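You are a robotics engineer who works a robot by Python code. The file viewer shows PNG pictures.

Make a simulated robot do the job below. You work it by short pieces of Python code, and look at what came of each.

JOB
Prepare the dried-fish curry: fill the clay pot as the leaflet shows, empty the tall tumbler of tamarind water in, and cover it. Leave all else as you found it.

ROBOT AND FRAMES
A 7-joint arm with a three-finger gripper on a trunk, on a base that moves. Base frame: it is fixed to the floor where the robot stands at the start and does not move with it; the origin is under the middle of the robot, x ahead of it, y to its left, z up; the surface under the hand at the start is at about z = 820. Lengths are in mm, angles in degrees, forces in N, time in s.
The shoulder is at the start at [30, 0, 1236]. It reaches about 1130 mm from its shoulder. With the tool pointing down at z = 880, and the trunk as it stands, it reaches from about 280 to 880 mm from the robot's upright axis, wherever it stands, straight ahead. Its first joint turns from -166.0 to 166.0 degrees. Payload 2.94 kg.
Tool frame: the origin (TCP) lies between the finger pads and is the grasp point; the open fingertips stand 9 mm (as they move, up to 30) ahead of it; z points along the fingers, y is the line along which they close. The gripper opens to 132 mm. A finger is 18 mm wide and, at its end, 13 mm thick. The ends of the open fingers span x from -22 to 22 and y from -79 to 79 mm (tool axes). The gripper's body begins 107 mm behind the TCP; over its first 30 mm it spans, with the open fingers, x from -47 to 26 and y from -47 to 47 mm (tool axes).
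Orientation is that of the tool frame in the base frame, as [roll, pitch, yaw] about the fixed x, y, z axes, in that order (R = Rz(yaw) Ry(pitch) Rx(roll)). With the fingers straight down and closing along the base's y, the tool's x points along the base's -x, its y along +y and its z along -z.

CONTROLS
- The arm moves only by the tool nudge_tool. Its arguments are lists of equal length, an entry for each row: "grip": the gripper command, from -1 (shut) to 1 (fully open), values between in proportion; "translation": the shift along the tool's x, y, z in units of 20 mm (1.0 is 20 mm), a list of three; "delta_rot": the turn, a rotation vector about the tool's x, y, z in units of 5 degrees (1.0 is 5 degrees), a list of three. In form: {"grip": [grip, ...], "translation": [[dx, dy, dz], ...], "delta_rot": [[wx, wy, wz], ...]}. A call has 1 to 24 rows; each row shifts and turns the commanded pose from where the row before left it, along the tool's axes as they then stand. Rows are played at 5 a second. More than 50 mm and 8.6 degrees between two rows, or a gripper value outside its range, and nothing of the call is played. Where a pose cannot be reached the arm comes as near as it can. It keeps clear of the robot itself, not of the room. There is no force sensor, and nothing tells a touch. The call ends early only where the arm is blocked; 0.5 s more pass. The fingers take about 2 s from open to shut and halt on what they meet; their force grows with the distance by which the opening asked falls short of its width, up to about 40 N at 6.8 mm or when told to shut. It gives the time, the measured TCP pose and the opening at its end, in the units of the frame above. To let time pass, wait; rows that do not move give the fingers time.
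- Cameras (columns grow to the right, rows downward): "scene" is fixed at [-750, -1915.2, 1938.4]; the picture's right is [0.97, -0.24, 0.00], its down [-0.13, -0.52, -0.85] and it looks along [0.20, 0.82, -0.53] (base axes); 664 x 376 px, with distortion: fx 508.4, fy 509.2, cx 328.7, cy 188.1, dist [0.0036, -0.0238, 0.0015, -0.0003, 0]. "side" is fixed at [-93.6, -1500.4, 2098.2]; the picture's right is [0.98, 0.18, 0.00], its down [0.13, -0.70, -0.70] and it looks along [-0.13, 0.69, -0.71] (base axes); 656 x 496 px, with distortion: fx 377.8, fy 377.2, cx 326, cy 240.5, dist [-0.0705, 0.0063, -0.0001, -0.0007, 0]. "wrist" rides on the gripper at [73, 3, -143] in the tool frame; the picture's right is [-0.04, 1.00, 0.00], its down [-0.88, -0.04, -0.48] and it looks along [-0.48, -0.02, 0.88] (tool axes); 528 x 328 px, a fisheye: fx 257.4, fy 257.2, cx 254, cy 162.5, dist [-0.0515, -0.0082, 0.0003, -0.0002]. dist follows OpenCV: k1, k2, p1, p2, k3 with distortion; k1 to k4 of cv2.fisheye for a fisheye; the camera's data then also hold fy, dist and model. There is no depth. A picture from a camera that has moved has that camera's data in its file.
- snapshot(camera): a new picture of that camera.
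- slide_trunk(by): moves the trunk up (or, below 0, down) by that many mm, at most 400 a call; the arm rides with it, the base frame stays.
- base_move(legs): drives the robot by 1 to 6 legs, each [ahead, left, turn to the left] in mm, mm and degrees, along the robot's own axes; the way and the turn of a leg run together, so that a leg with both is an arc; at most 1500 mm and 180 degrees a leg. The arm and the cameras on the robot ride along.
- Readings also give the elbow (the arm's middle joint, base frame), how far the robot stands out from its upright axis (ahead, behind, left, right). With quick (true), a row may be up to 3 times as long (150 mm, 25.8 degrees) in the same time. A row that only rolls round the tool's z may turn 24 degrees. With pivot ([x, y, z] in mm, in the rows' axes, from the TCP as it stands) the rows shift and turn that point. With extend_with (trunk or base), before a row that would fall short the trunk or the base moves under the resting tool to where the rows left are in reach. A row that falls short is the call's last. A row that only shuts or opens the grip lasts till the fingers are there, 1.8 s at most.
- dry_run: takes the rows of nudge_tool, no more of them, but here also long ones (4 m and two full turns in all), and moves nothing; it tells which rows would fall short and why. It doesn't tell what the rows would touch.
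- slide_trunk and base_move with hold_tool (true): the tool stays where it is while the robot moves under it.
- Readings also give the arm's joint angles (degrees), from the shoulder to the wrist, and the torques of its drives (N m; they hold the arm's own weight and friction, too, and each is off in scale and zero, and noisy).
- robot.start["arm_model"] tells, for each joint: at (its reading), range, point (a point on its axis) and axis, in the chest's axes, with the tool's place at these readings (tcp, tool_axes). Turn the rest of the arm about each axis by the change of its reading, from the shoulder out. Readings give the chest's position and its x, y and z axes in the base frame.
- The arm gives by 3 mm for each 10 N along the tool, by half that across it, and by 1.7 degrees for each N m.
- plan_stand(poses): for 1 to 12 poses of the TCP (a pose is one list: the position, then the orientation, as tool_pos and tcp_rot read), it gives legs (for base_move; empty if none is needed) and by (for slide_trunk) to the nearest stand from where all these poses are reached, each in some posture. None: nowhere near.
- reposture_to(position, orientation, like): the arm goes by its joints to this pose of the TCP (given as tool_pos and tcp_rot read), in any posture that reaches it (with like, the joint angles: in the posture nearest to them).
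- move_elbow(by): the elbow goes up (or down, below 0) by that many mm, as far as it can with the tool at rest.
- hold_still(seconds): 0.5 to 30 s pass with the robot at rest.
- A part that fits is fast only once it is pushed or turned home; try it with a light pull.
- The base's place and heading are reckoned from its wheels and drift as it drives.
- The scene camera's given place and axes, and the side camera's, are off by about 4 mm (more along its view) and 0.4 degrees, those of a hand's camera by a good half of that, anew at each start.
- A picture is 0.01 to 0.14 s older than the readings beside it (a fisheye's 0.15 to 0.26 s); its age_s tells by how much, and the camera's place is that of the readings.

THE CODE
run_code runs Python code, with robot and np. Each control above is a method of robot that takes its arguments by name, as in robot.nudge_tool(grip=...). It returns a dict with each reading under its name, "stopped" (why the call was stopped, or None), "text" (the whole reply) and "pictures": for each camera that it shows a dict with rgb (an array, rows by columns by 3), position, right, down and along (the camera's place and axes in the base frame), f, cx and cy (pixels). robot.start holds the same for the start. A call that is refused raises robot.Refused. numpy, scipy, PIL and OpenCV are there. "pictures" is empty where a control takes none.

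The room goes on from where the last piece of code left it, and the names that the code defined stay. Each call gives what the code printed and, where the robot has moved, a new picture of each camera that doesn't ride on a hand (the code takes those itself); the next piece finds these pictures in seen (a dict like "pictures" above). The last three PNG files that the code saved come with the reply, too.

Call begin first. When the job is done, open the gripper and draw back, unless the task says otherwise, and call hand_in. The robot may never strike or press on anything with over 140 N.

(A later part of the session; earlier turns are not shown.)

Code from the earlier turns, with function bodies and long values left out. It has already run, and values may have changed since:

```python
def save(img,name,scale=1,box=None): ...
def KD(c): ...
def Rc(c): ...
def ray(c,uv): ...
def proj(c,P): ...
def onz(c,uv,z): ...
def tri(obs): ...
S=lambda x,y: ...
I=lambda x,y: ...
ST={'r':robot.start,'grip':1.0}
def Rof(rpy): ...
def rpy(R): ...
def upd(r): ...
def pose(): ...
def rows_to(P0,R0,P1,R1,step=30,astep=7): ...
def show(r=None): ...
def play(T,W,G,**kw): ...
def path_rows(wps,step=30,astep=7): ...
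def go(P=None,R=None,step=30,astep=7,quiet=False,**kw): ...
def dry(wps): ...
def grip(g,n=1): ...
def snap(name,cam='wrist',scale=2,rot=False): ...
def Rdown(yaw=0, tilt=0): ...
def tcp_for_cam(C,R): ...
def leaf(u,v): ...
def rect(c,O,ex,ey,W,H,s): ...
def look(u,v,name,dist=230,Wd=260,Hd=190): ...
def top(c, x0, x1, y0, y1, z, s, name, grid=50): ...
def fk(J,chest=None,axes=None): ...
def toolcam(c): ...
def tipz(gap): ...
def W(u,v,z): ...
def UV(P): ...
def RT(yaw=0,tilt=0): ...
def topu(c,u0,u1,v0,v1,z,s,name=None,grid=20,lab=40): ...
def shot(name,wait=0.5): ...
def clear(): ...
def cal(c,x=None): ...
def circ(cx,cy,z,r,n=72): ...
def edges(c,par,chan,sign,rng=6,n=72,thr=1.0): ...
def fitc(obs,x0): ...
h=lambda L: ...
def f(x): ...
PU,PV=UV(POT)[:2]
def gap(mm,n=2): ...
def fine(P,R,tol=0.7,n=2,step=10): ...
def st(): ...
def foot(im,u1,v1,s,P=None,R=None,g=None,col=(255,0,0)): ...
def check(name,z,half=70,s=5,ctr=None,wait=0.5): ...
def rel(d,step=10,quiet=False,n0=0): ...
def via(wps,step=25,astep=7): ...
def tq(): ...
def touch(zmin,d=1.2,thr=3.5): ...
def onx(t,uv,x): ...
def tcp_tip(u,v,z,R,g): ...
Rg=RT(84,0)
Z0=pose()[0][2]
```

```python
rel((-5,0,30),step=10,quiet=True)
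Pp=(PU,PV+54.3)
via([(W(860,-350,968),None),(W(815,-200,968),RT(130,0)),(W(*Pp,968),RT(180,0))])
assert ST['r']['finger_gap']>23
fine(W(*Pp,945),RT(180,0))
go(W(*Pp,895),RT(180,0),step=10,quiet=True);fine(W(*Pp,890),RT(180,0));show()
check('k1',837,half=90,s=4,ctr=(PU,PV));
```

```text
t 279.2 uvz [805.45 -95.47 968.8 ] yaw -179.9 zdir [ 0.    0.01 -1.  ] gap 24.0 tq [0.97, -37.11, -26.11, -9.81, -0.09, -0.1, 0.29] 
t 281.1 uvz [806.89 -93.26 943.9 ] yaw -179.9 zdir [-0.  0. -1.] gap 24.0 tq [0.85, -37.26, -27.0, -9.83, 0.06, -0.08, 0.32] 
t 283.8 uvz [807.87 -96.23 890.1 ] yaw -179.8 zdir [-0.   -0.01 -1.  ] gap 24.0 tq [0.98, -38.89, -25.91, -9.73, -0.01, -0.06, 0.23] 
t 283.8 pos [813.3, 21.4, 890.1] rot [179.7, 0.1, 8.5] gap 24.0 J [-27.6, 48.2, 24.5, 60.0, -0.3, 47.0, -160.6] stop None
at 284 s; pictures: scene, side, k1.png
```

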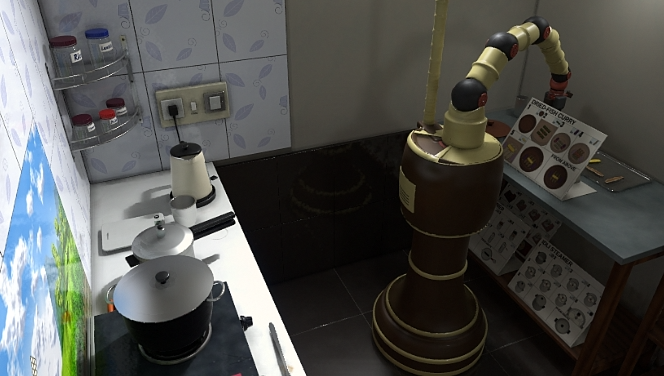

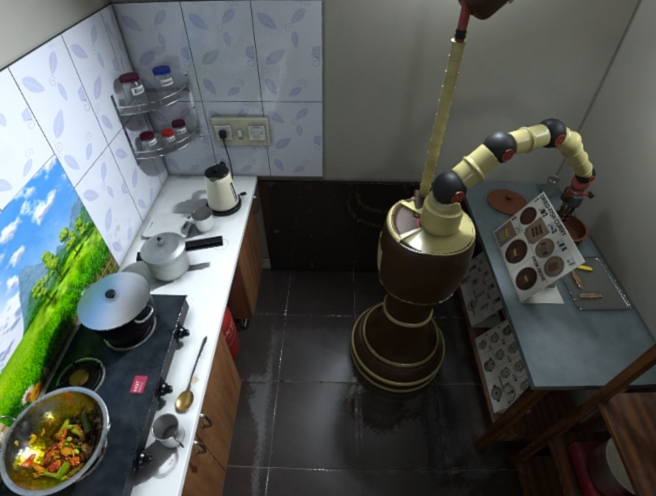

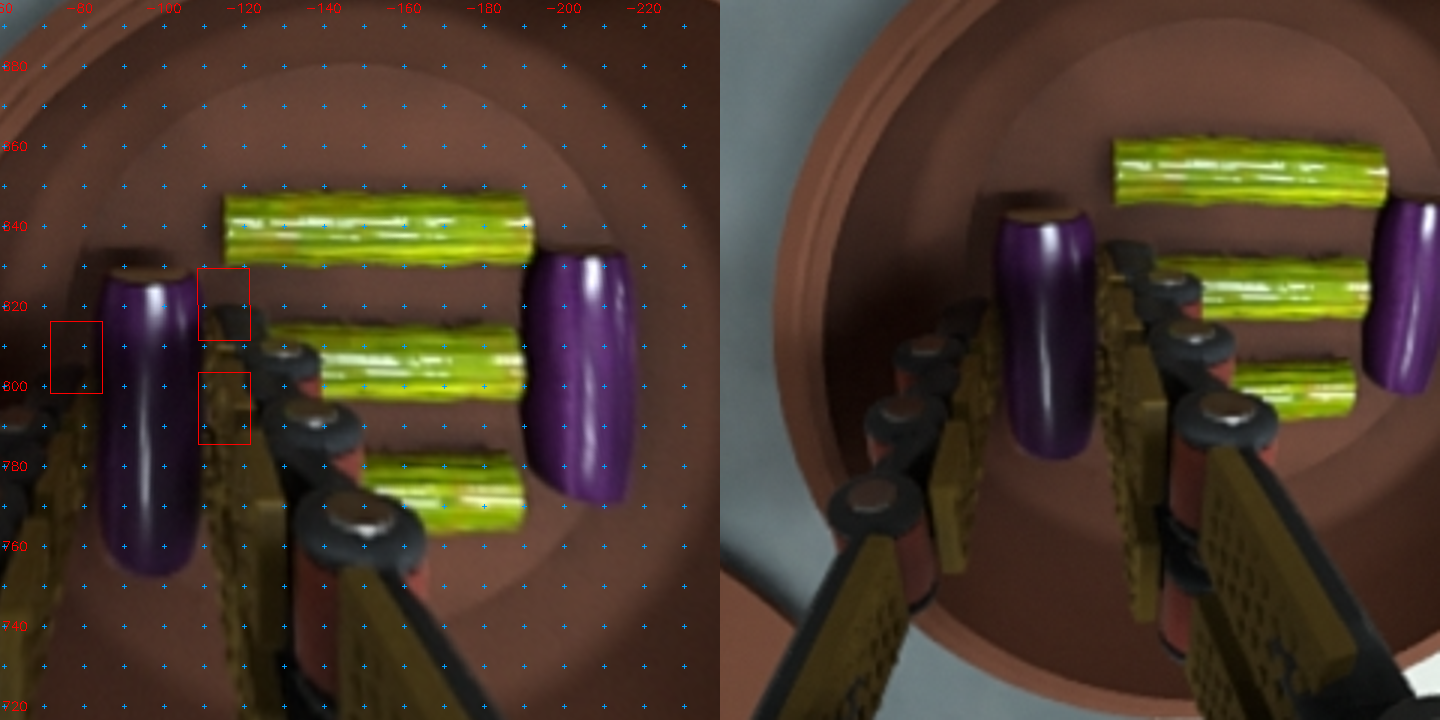

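```python
rel((-1.5,1.0,-10),step=4)
touch(875.0)
gap(28,4)
rel((0,0,24),step=4)
go(W(PU,PV+30,968),RT(180,0),quiet=True)
via([(W(PU,PV,968),RT(90,0)),(W(PU+10,PV,965),RT(0,0))])
gap(100,1)
check('k1',837,half=90,s=4,ctr=(PU,PV))
gap(50,1)
via([(W(800,-324,965),RT(0,0)),(W(797,-324,905),RT(0,0))])
check('k2',831,half=70,s=5);
```

```text
t 285.2 uvz [805.64 -94.89 880.6 ] yaw -179.8 zdir [-0.   -0.01 -1.  ] gap 24.0 tq [1.27, -38.59, -25.51, -8.96, -0.01, -0.17, 0.3] 
  z 879.0 tq -65.5;  z 877.6 tq -65.6;  z 875.6 tq -65.7;  z 875.6 tq -64.1;  z 874.8 tq -65.1; zmin
t 287.9 uvz [804.78 -93.86 874.8 ] yaw -179.8 zdir [-0.   -0.01 -1.  ] gap 24.0 tq [1.81, -38.76, -26.33, -9.42, 0.0, -0.11, 0.28] 
t 289.2 pos [810.0, 23.6, 874.7] rot [179.7, 0.2, 8.5] gap 28.0 J [-27.7, 49.4, 24.8, 59.5, -0.4, 46.0, -160.4] stop None
t 290.9 uvz [805.13 -94.92 899.2 ] yaw -179.8 zdir [-0.   -0.01 -1.  ] gap 28.0 tq [1.25, -37.51, -27.07, -9.89, 0.02, 0.13, 0.3] 
t 298.1 uvz [ 816.39 -150.73  964.4 ] yaw 0.1 zdir [-0.  0. -1.] gap 28.0 tq [1.09, -36.98, -26.71, -9.11, 0.13, -0.15, 0.26] 
t 299.4 pos [829.6, -31.4, 964.0] rot [179.6, -0.1, -171.6] gap 100.1 J [-23.0, 41.3, 23.7, 63.6, 0.6, 51.1, 14.3] stop None
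t 301.3 pos [829.4, -31.8, 964.0] rot [179.9, 0.1, -171.6] gap 50.4 J [-23.1, 41.2, 23.7, 63.7, 0.1, 51.0, 14.7] stop None
t 303.8 uvz [ 796.75 -323.5   904.5 ] yaw 0.1 zdir [-0.  0. -1.] gap 50.4 tq [1.26, -35.09, -24.82, -8.47, 0.12, -0.12, 0.32]
at 304 s; pictures: scene, side, k1.png, k2.png
```

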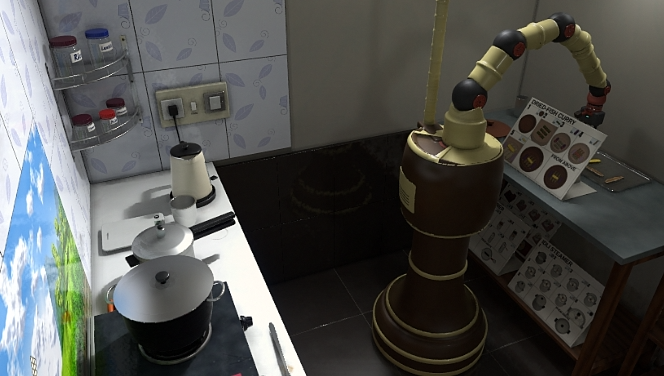

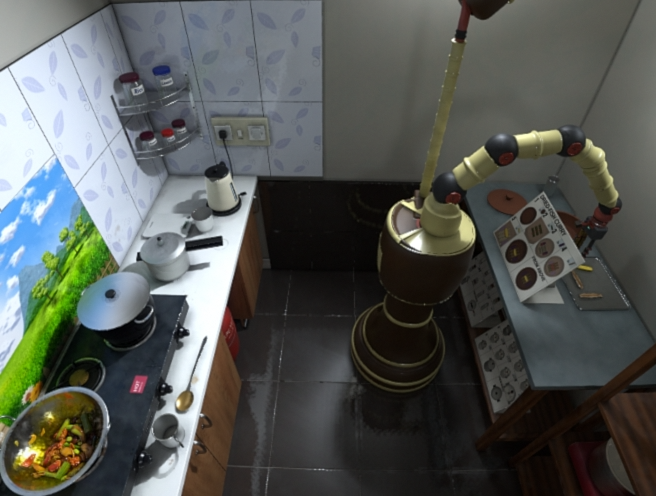

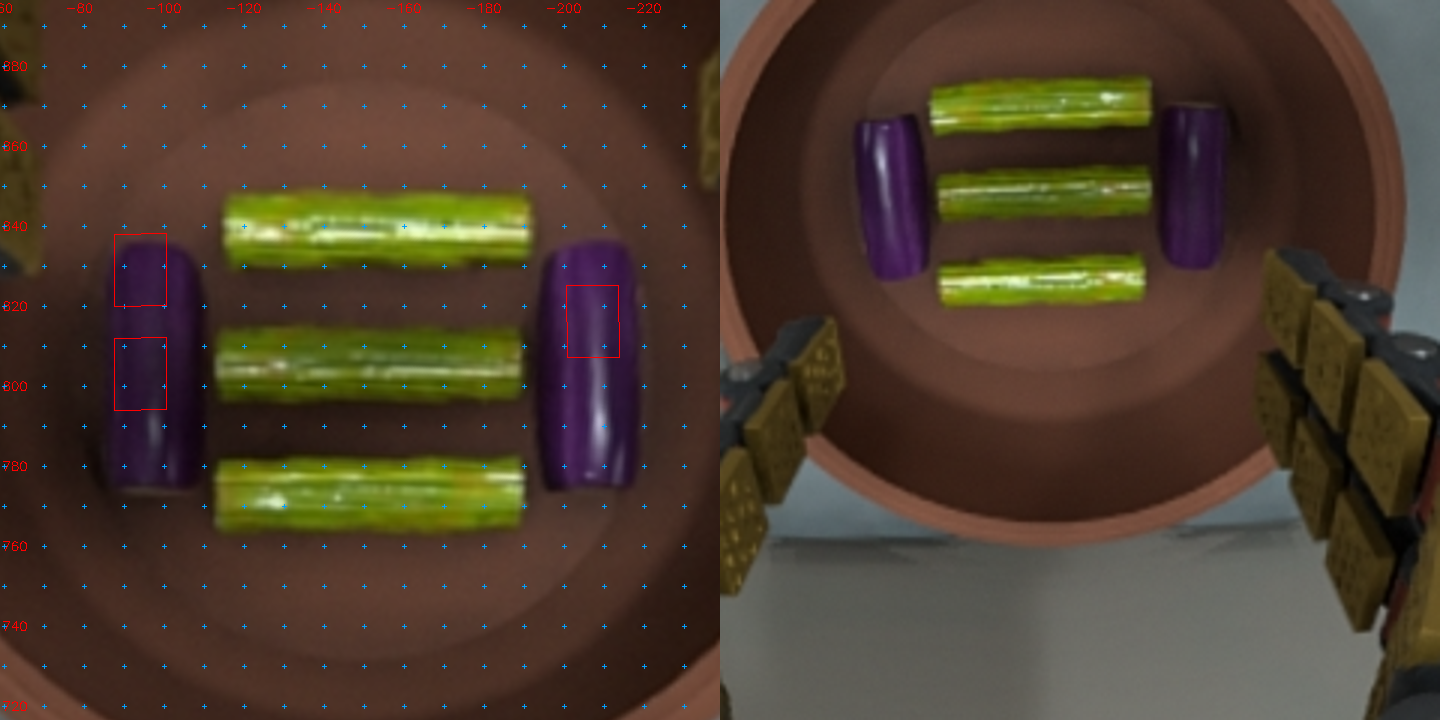

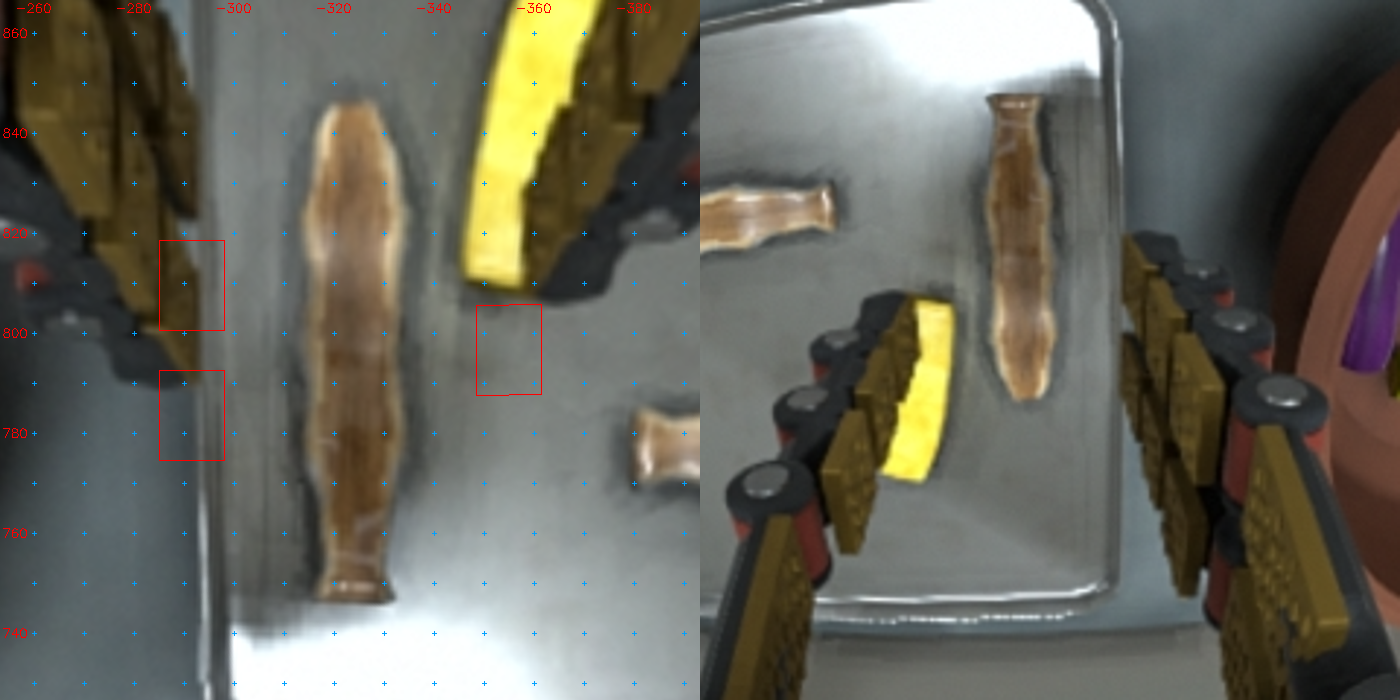

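```python
gap(30,1)
Rg=RT(2,0)
via([(W(800,-518.5,905),Rg)])
fine(W(800,-518.5,875),Rg)
check('k1',831,half=60,s=6);
```

```text
t 305.2 pos [834.8, -204.7, 904.8] rot [180.0, 0.0, -171.6] gap 30.3 J [-9.3, 39.3, 28.9, 69.4, 0.1, 42.2, 0.9] stop None
t 307.9 uvz [ 801.44 -518.52  903.9 ] yaw 2.2 zdir [-0.  0. -1.] gap 30.3 tq [1.0, -36.95, -26.06, -9.26, 0.01, -0.21, 0.27] 
t 309.6 uvz [ 797.34 -518.23  874.  ] yaw 1.8 zdir [ 0.01  0.   -1.  ] gap 30.3 tq [1.85, -35.88, -25.32, -9.13, 0.04, 0.07, 0.14]
at 310 s; pictures: scene, side, k1.png
```

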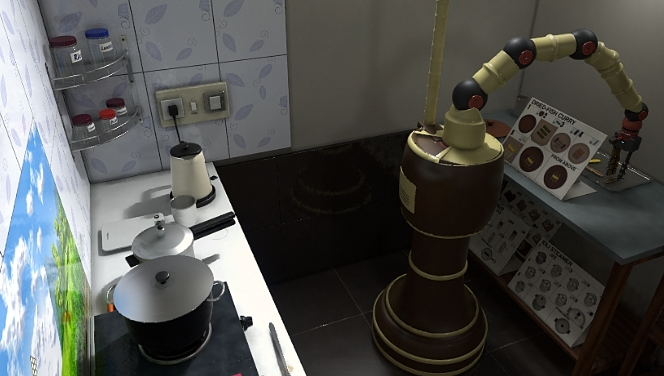

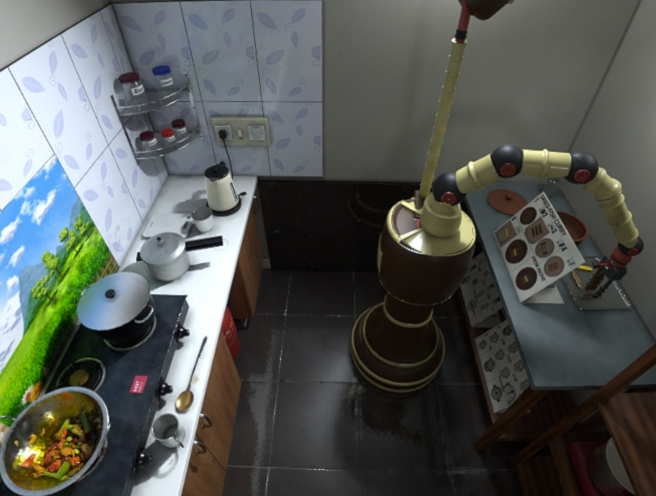

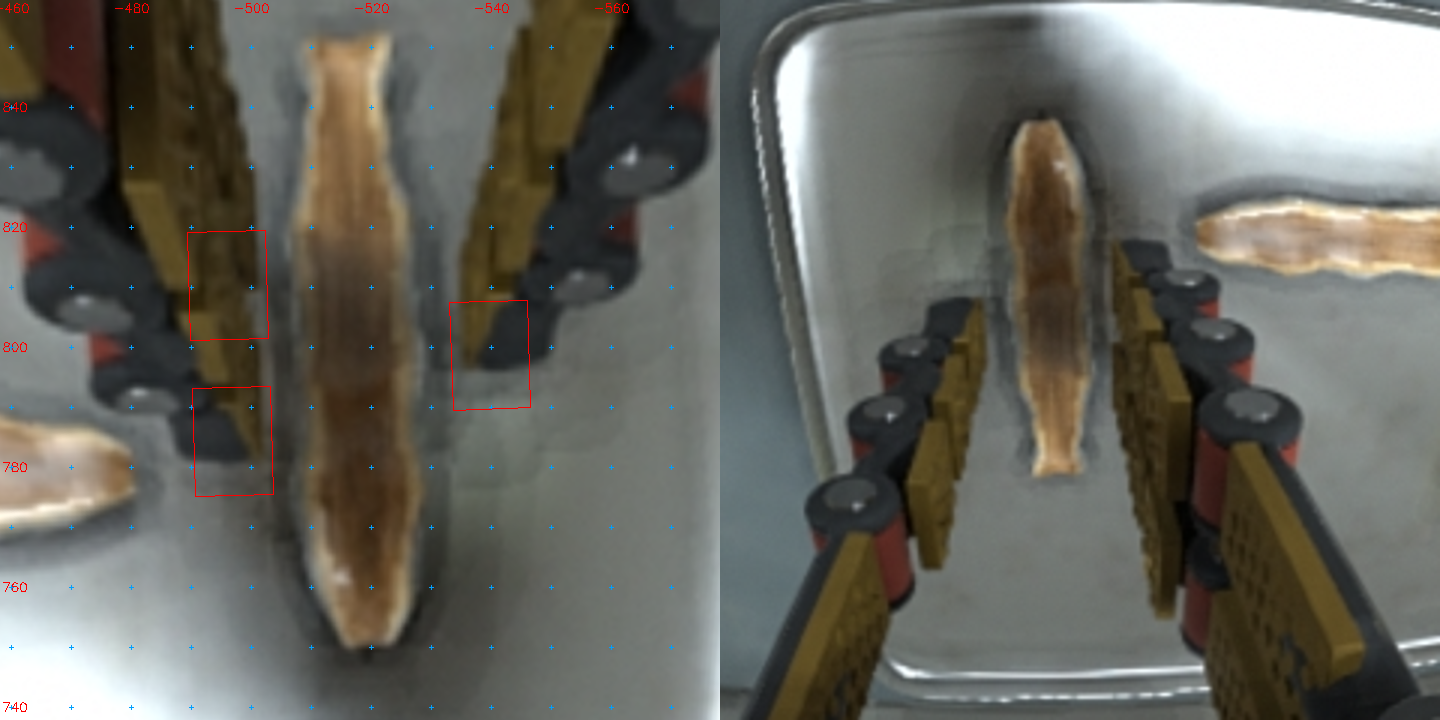

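```python
gap(25,2)
rel((2,0.3,-15),step=4)
touch(851)
rel((0,0,1.2))
gap(14.5,3)
Z0=pose()[0][2]
rel((0,0,8),step=3)
upd(robot.hold_still(seconds=1.5));st()
check('k2',839,half=60,s=6);print(Z0)
```

```text
t 311.0 pos [864.3, -397.7, 874.7] rot [-179.9, 0.2, -169.9] gap 25.2 J [6.8, 45.2, 27.6, 64.2, 0.2, 42.4, -16.9] stop None
t 312.3 uvz [ 799.8  -517.98  859.5 ] yaw 1.8 zdir [ 0. -0. -1.] gap 25.2 tq [1.38, -37.6, -25.19, -8.26, 0.14, 0.07, 0.28] 
  z 857.8 tq -62.0;  z 857.0 tq -63.8;  z 855.5 tq -62.8;  z 855.1 tq -62.5;  z 854.5 tq -61.7;  z 854.4 tq -61.2;  z 854.4 tq -56.9; touch
t 315.3 uvz [ 800.42 -519.28  854.4 ] yaw 1.8 zdir [ 0. -0. -1.] gap 25.2 tq [0.41, -33.59, -23.31, -8.26, 0.13, -0.62, 0.21] 
t 315.6 uvz [ 800.42 -519.28  854.4 ] yaw 1.8 zdir [ 0. -0. -1.] gap 25.2 tq [0.32, -34.89, -23.95, -7.42, 0.25, -0.37, 0.4] 
t 317.2 pos [867.2, -398.0, 854.1] rot [-179.9, 0.2, -169.9] gap 20.4 J [6.7, 47.6, 27.7, 62.7, 0.2, 41.4, -16.7] stop None
t 318.1 uvz [ 800.34 -517.76  859.1 ] yaw 1.8 zdir [ 0.01 -0.   -1.  ] gap 20.4 tq [1.34, -36.42, -25.95, -8.97, 0.03, -0.08, 0.26] 
t 319.6 uvz [ 800.55 -517.69  859.  ] yaw 1.8 zdir [ 0.01 -0.   -1.  ] gap 20.4 tq [1.3, -36.45, -25.91, -9.38, 0.11, -0.11, 0.23] 
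854.1
at 320 s; pictures: scene, side, k2.png
```

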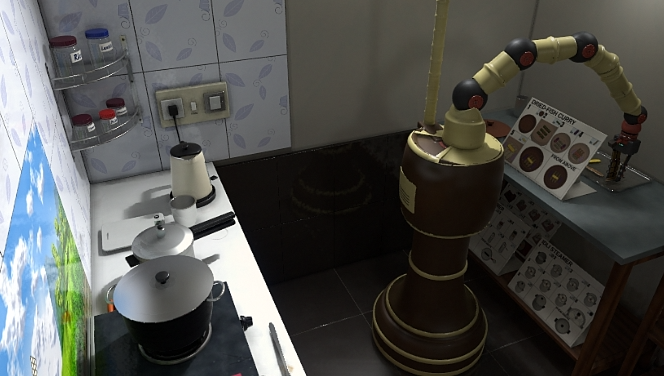

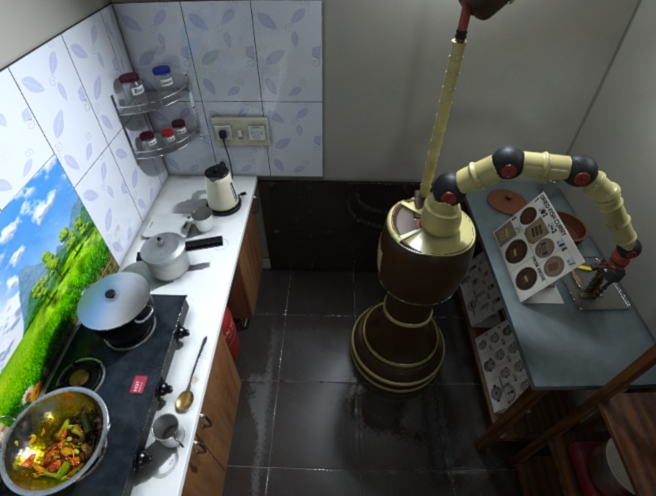

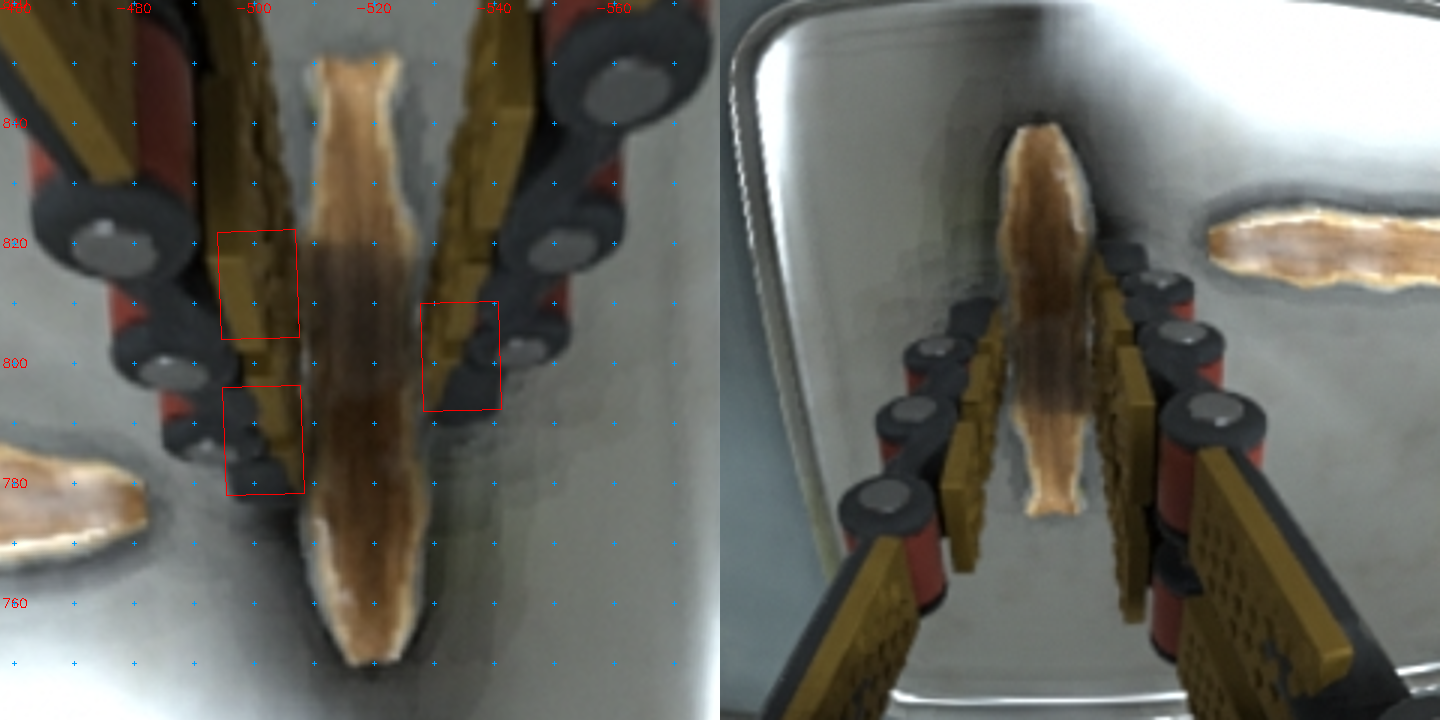

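```python
rel((0,0,25),step=8)
check('k2',863,half=60,s=6)
assert ST['r']['finger_gap']>19.5
Pp=(PU-0.5,-177.3)
via([(W(800,-480,965),None),(W(*Pp,965),RT(0,0))])
assert ST['r']['finger_gap']>19.5
go(W(*Pp,895),RT(0,0),step=12,quiet=True);fine(W(*Pp,886),RT(0,0))
check('k1',845,half=90,s=4,ctr=(PU,PV));
```

```text
t 321.3 uvz [ 799.9  -517.29  885.2 ] yaw 1.7 zdir [ 0.01 -0.   -1.  ] gap 20.4 tq [1.37, -36.32, -26.58, -9.14, 0.05, 0.03, 0.15] 
t 325.8 uvz [ 807.86 -176.67  965.7 ] yaw 0.1 zdir [-0.    0.01 -1.  ] gap 20.4 tq [0.06, -35.45, -26.56, -9.81, 0.26, -0.16, 0.12] 
t 329.3 uvz [ 805.6  -178.26  885.7 ] yaw 0.3 zdir [ 0.01  0.   -1.  ] gap 20.4 tq [0.4, -37.93, -25.32, -8.54, 0.01, -0.17, 0.27]
at 330 s; pictures: scene, side, k2.png, k1.png
```

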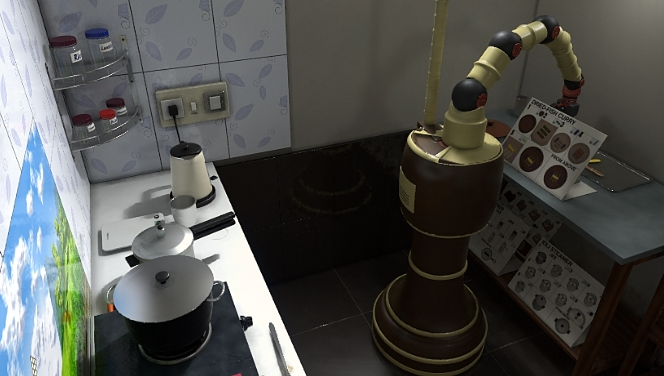

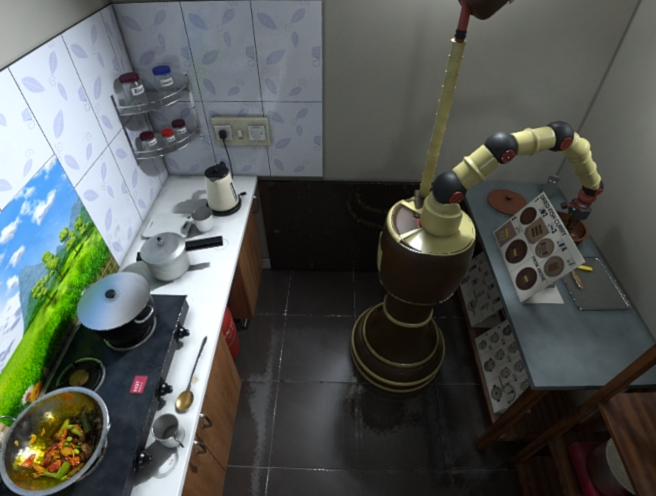

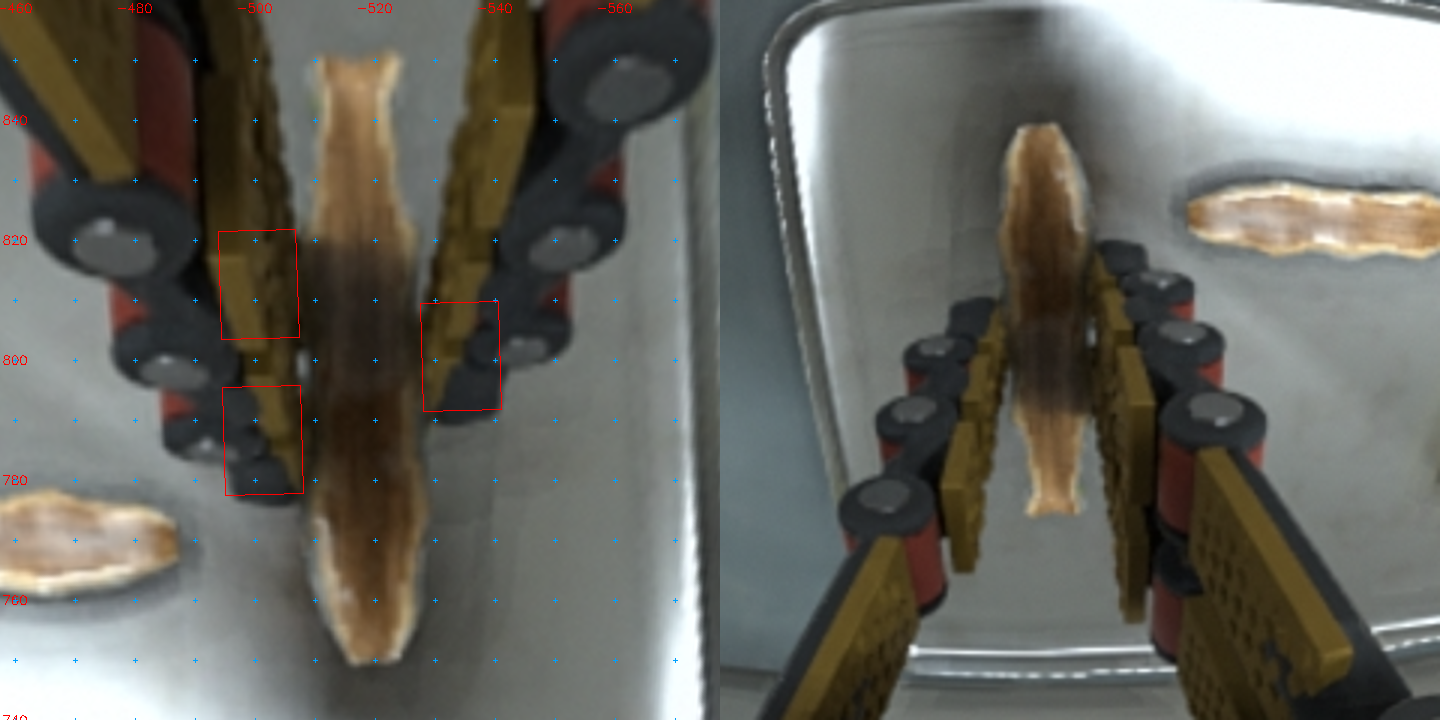

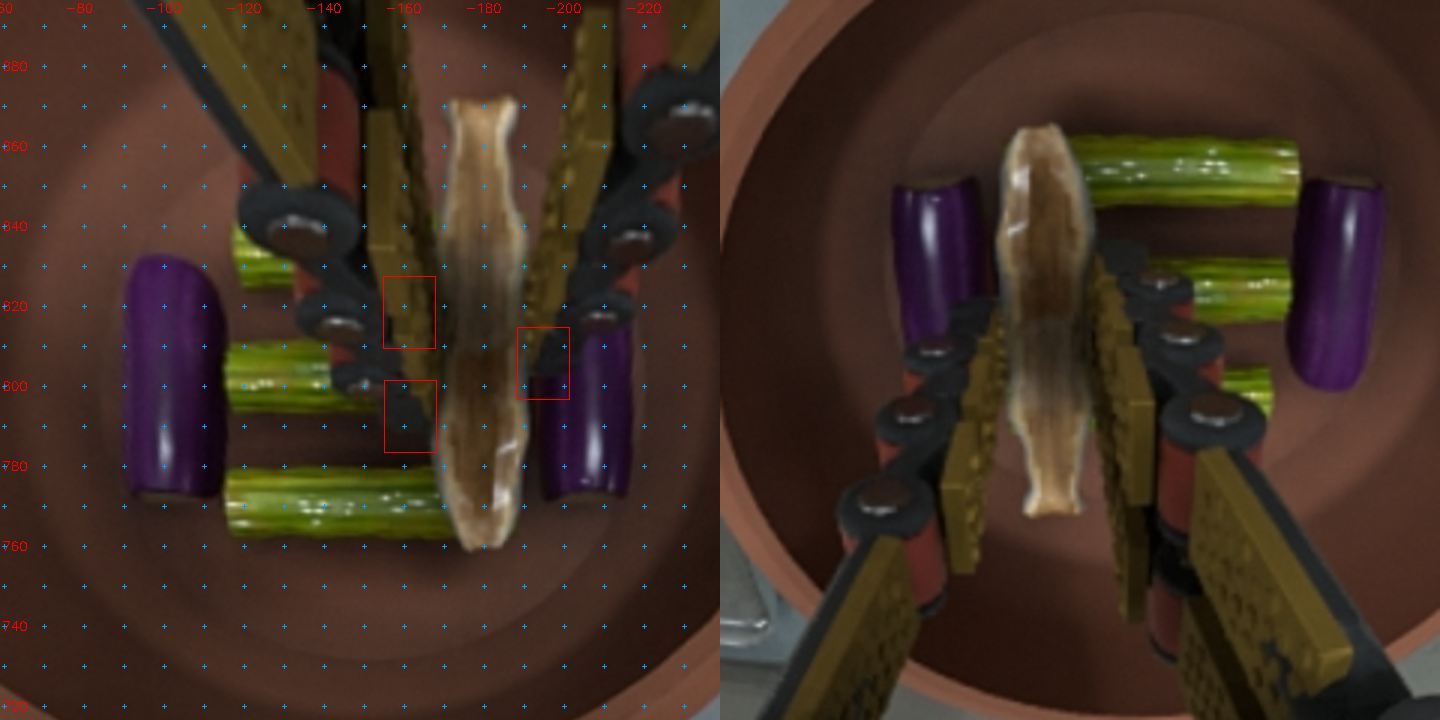

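```python
rel((0.5,0.8,-6),step=3)
touch(875.0,d=1.0,thr=2.5)
gap(26,4)
rel((0,0,24),step=4)
go(W(PU+10,PV,965),RT(0,0),quiet=True)
gap(100,1)
check('k1',845,half=90,s=4,ctr=(PU,PV))
gap(30,1)
Rg=RT(91.5,0)
via([(W(790,-400,965),RT(70,0)),(W(778,-431,890),Rg)])
fine(W(778,-431,875),Rg)
check('k2',831,half=60,s=6);print(clear())
```

```text
t 330.7 uvz [ 807.35 -176.7   878.2 ] yaw 0.3 zdir [ 0.01  0.   -1.  ] gap 20.4 tq [1.03, -37.34, -25.54, -8.48, 0.03, -0.02, 0.11] 
  z 877.6 tq -63.2;  z 876.8 tq -63.0;  z 875.0 tq -63.6; zmin
t 332.2 uvz [ 806.47 -177.88  875.  ] yaw 0.3 zdir [ 0.01  0.   -1.  ] gap 20.4 tq [1.55, -37.74, -25.84, -9.61, 0.05, -0.24, 0.25] 
t 333.3 pos [823.7, -59.3, 875.0] rot [180.0, 0.3, -171.4] gap 25.7 J [-21.3, 45.5, 27.4, 63.6, 0.2, 42.7, 12.6] stop None
t 334.9 uvz [ 806.13 -177.43  901.6 ] yaw 0.3 zdir [ 0.01  0.   -1.  ] gap 25.7 tq [1.68, -36.13, -26.14, -9.6, 0.09, -0.11, 0.25] 
t 337.7 pos [830.1, -28.0, 961.9] rot [-179.9, -0.1, -171.8] gap 99.8 J [-23.3, 41.6, 23.7, 63.1, 0.0, 51.3, 15.2] stop None
t 339.6 pos [830.6, -28.5, 962.0] rot [179.8, -0.2, -171.9] gap 30.1 J [-23.2, 41.6, 23.8, 63.1, 0.4, 51.3, 15.0] stop None
t 343.2 uvz [ 778.44 -431.69  891.3 ] yaw 91.8 zdir [ 0.01 -0.   -1.  ] gap 30.1 tq [0.86, -34.34, -24.33, -8.76, -0.09, -0.1, 0.23] 
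t 344.5 uvz [ 778.02 -430.42  876.4 ] yaw 91.6 zdir [-0.    0.01 -1.  ] gap 30.1 tq [2.23, -34.89, -24.2, -8.66, 0.05, -0.12, 0.24] 
150
at 345 s; pictures: scene, side, k1.png, k2.png
```

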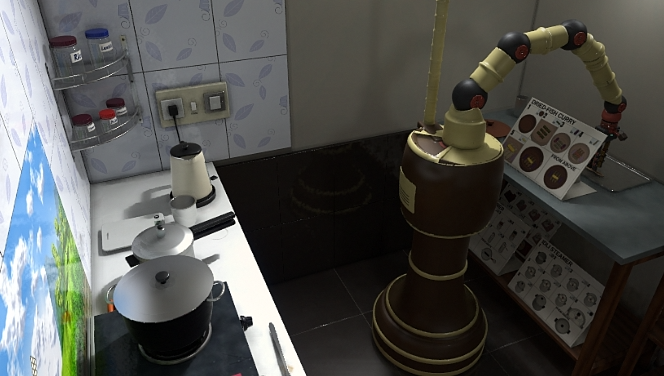

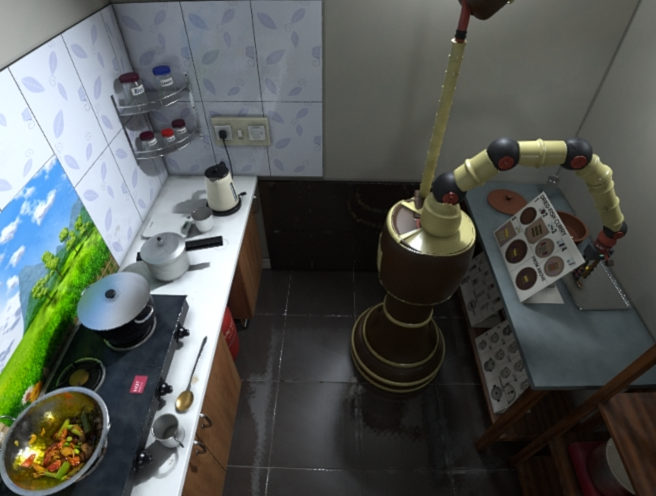

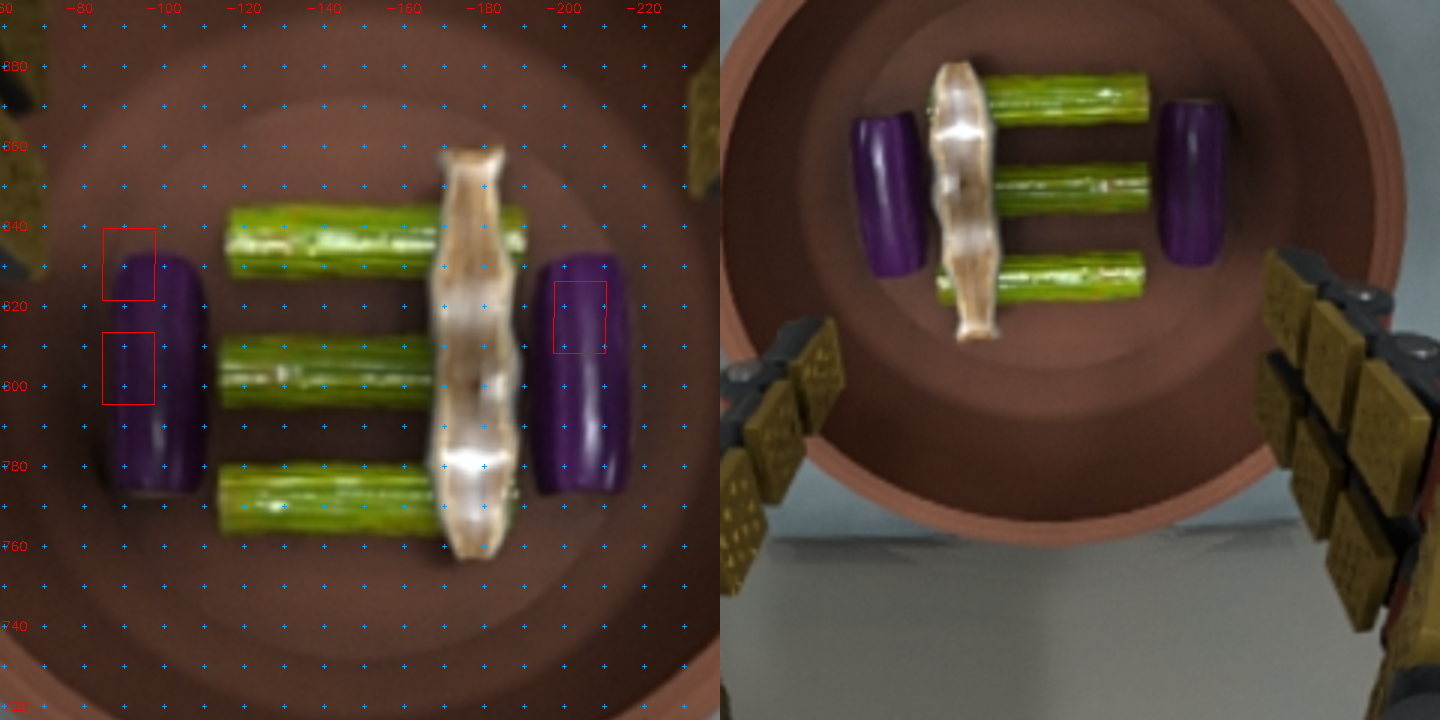

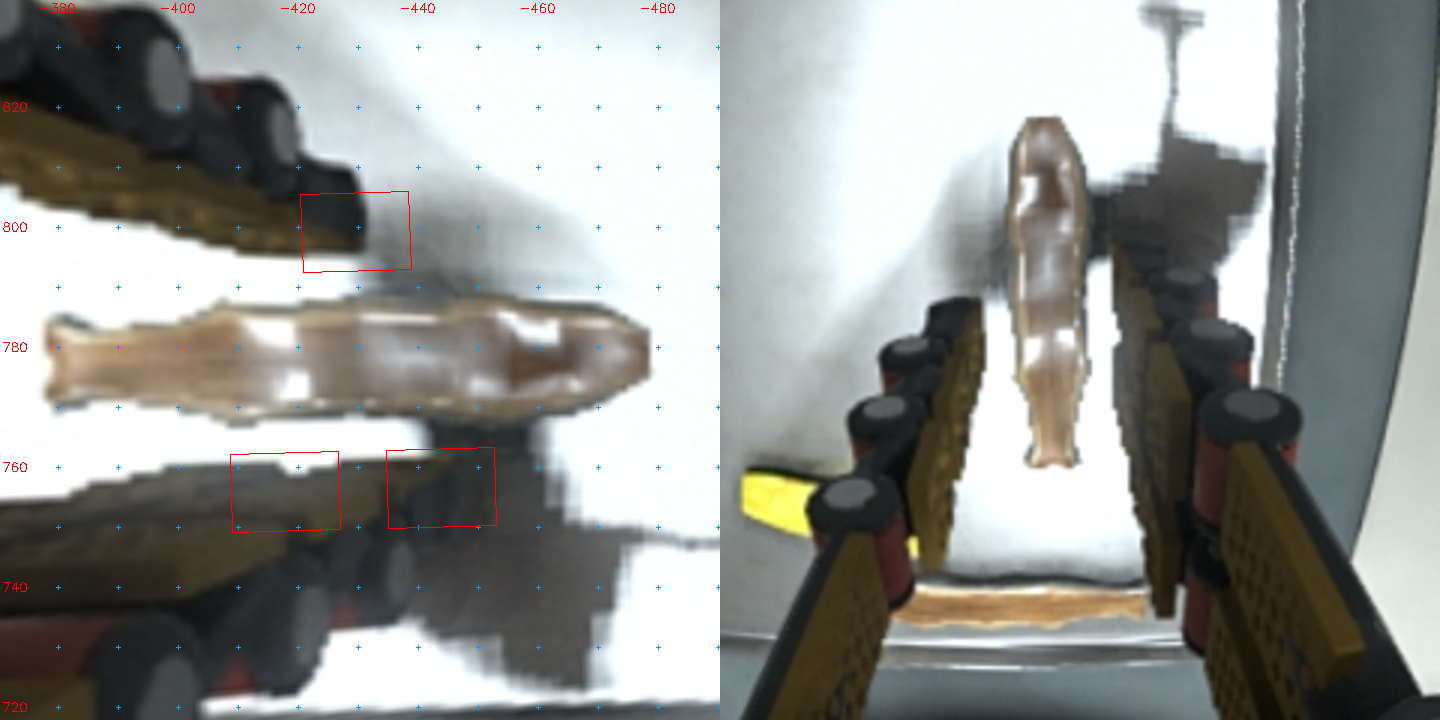

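```python
gap(26,2)
go(W(778,-429.5,860),RT(90.8,0),step=4,quiet=True);st()
touch(851)
rel((0,0,1.2))
gap(17,3)
Z0=pose()[0][2]
rel((0,0,8),step=3)
upd(robot.hold_still(seconds=1.0));st()
rel((0,0,20),step=8)
check('k2',pose()[0][2]-Z0+831.5,half=60,s=6);print(Z0)
```

```text
t 345.8 pos [831.8, -314.6, 875.2] rot [-179.8, -0.1, -79.8] gap 25.8 J [-0.1, 40.0, 30.9, 70.2, 0.1, 38.4, -100.0] stop None
t 347.1 uvz [ 777.44 -428.82  861.2 ] yaw 90.5 zdir [ 0.  0. -1.] gap 25.8 tq [1.51, -35.45, -23.92, -7.45, -0.02, -0.21, 0.19] 
  z 859.2 tq -60.1;  z 858.3 tq -60.0;  z 856.4 tq -60.4;  z 856.6 tq -61.1;  z 854.5 tq -60.9;  z 853.4 tq -59.1;  z 853.2 tq -56.7; touch
t 350.5 uvz [ 778.69 -428.6   853.2 ] yaw 90.5 zdir [ 0. -0. -1.] gap 25.8 tq [0.71, -33.02, -23.72, -7.72, -0.05, -0.02, 0.17] 
t 350.8 uvz [ 778.78 -428.61  853.1 ] yaw 90.5 zdir [ 0. -0. -1.] gap 25.8 tq [1.05, -35.06, -24.03, -7.3, 0.06, -0.15, 0.24] 
t 352.2 pos [831.7, -312.2, 853.3] rot [179.9, 0.0, -81.2] gap 20.6 J [-0.3, 42.2, 31.2, 69.0, 0.0, 37.4, -98.5] stop None
t 353.2 uvz [ 777.94 -428.18  861.2 ] yaw 90.5 zdir [-0. -0. -1.] gap 20.6 tq [1.38, -35.36, -24.29, -8.18, 0.0, -0.25, 0.23] 
t 354.2 uvz [ 778.05 -428.1   861.2 ] yaw 90.5 zdir [-0. -0. -1.] gap 20.6 tq [0.93, -35.16, -24.59, -7.98, 0.02, -0.05, 0.2] 
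t 355.2 uvz [ 778.43 -428.96  881.4 ] yaw 90.5 zdir [-0. -0. -1.] gap 20.6 tq [0.52, -36.29, -25.64, -7.74, 0.04, 0.06, 0.29] 
853.3
at 356 s; pictures: scene, side, k2.png
```

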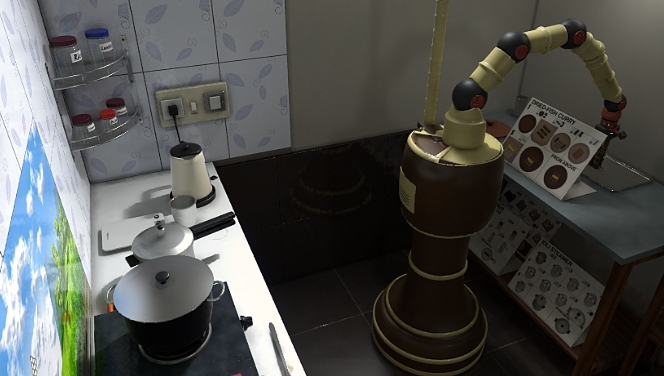

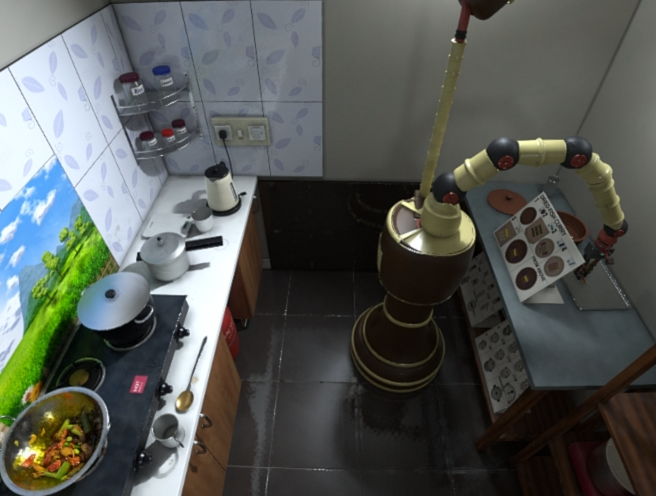

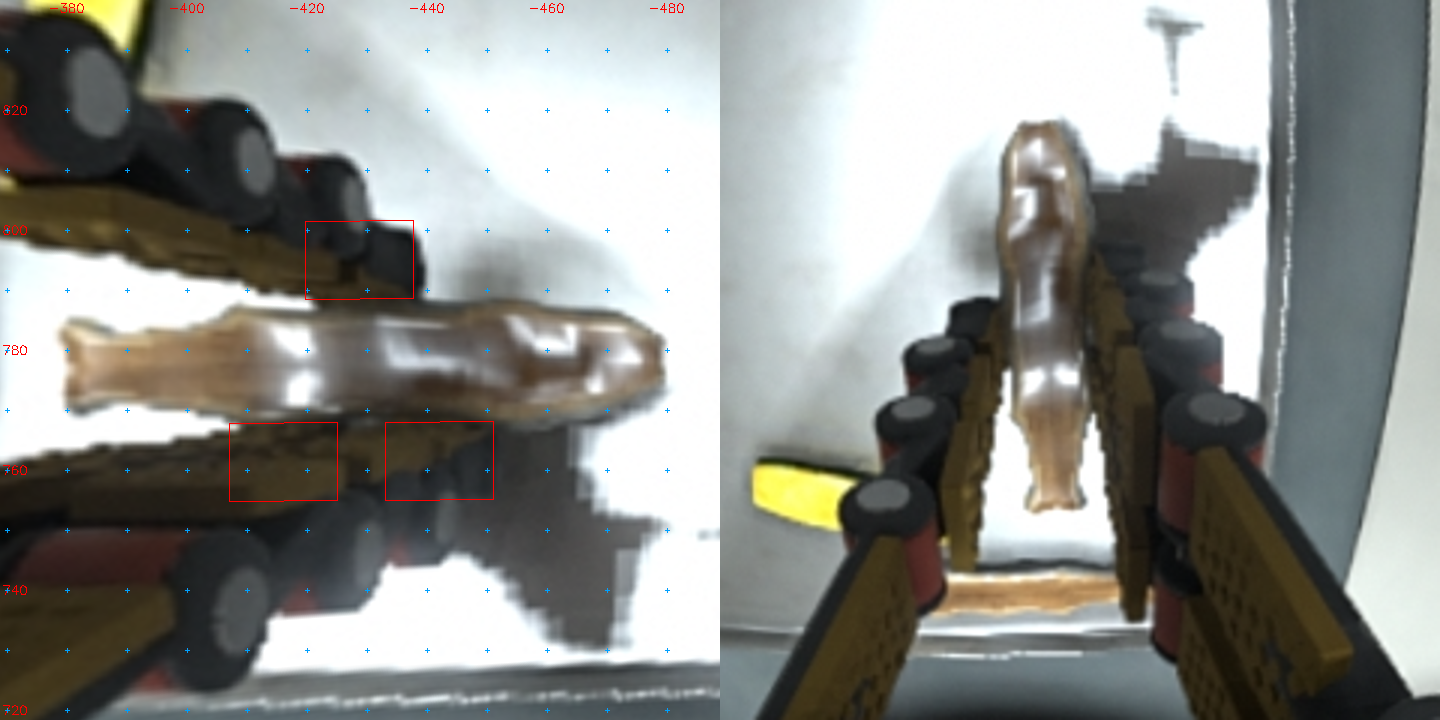

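```python
Pp=(PU+0.5,-125.5)
via([(W(785,-420,965),None),(W(*Pp,965),RT(0,0))])
assert ST['r']['finger_gap']>19.5
go(W(*Pp,895),RT(0,0),step=12,quiet=True);fine(W(*Pp,886),RT(0,0))
check('k2',849,half=90,s=4,ctr=(PU,PV));
d=np.array(Pp)-UV(pose()[0])[:2]
rel((d[0]*.7,d[1]*.7,-6),step=3)
touch(875.0,d=1.0,thr=2.5)
gap(26,4)
rel((0,0,24),step=4)
go(W(PU+10,PV,965),RT(0,0),quiet=True)
gap(100,1)
check('k1',849,half=90,s=4,ctr=(PU,PV));
```

```text
t 359.6 uvz [ 806.5  -125.03  964.8 ] yaw -0.1 zdir [ 0.  0. -1.] gap 20.6 tq [1.87, -37.58, -27.06, -9.48, -0.01, -0.23, 0.16] 
t 362.6 uvz [ 806.95 -126.82  886.7 ] yaw 0.1 zdir [-0.  0. -1.] gap 20.6 tq [1.27, -37.08, -25.53, -9.17, 0.11, 0.07, 0.24] 
t 364.0 uvz [ 806.8  -125.08  880.7 ] yaw 0.2 zdir [-0.  0. -1.] gap 20.6 tq [1.52, -38.61, -25.8, -9.46, 0.21, -0.1, 0.25] 
  z 879.9 tq -64.9;  z 878.2 tq -65.7;  z 879.0 tq -64.1;  z 876.9 tq -64.4;  z 875.2 tq -64.8;  z 874.2 tq -64.2; zmin
t 367.1 uvz [ 807.25 -124.74  874.2 ] yaw 0.2 zdir [-0.  0. -1.] gap 20.6 tq [1.11, -38.38, -25.85, -8.94, 0.07, -0.16, 0.19] 
t 368.5 pos [816.7, -7.4, 874.3] rot [179.9, -0.1, -171.5] gap 26.1 J [-25.2, 47.9, 26.0, 60.9, 0.2, 44.9, 16.7] stop None
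t 370.2 uvz [ 807.33 -125.56  900.2 ] yaw 0.2 zdir [-0.  0. -1.] gap 26.1 tq [1.44, -36.83, -25.87, -9.71, 0.13, 0.07, 0.26] 
t 372.8 pos [829.5, -29.4, 964.3] rot [180.0, 0.1, -172.2] gap 100.3 J [-23.2, 41.1, 24.0, 63.5, 0.0, 50.9, 15.4] stop None
at 373 s; pictures: scene, side, k2.png, k1.png
```

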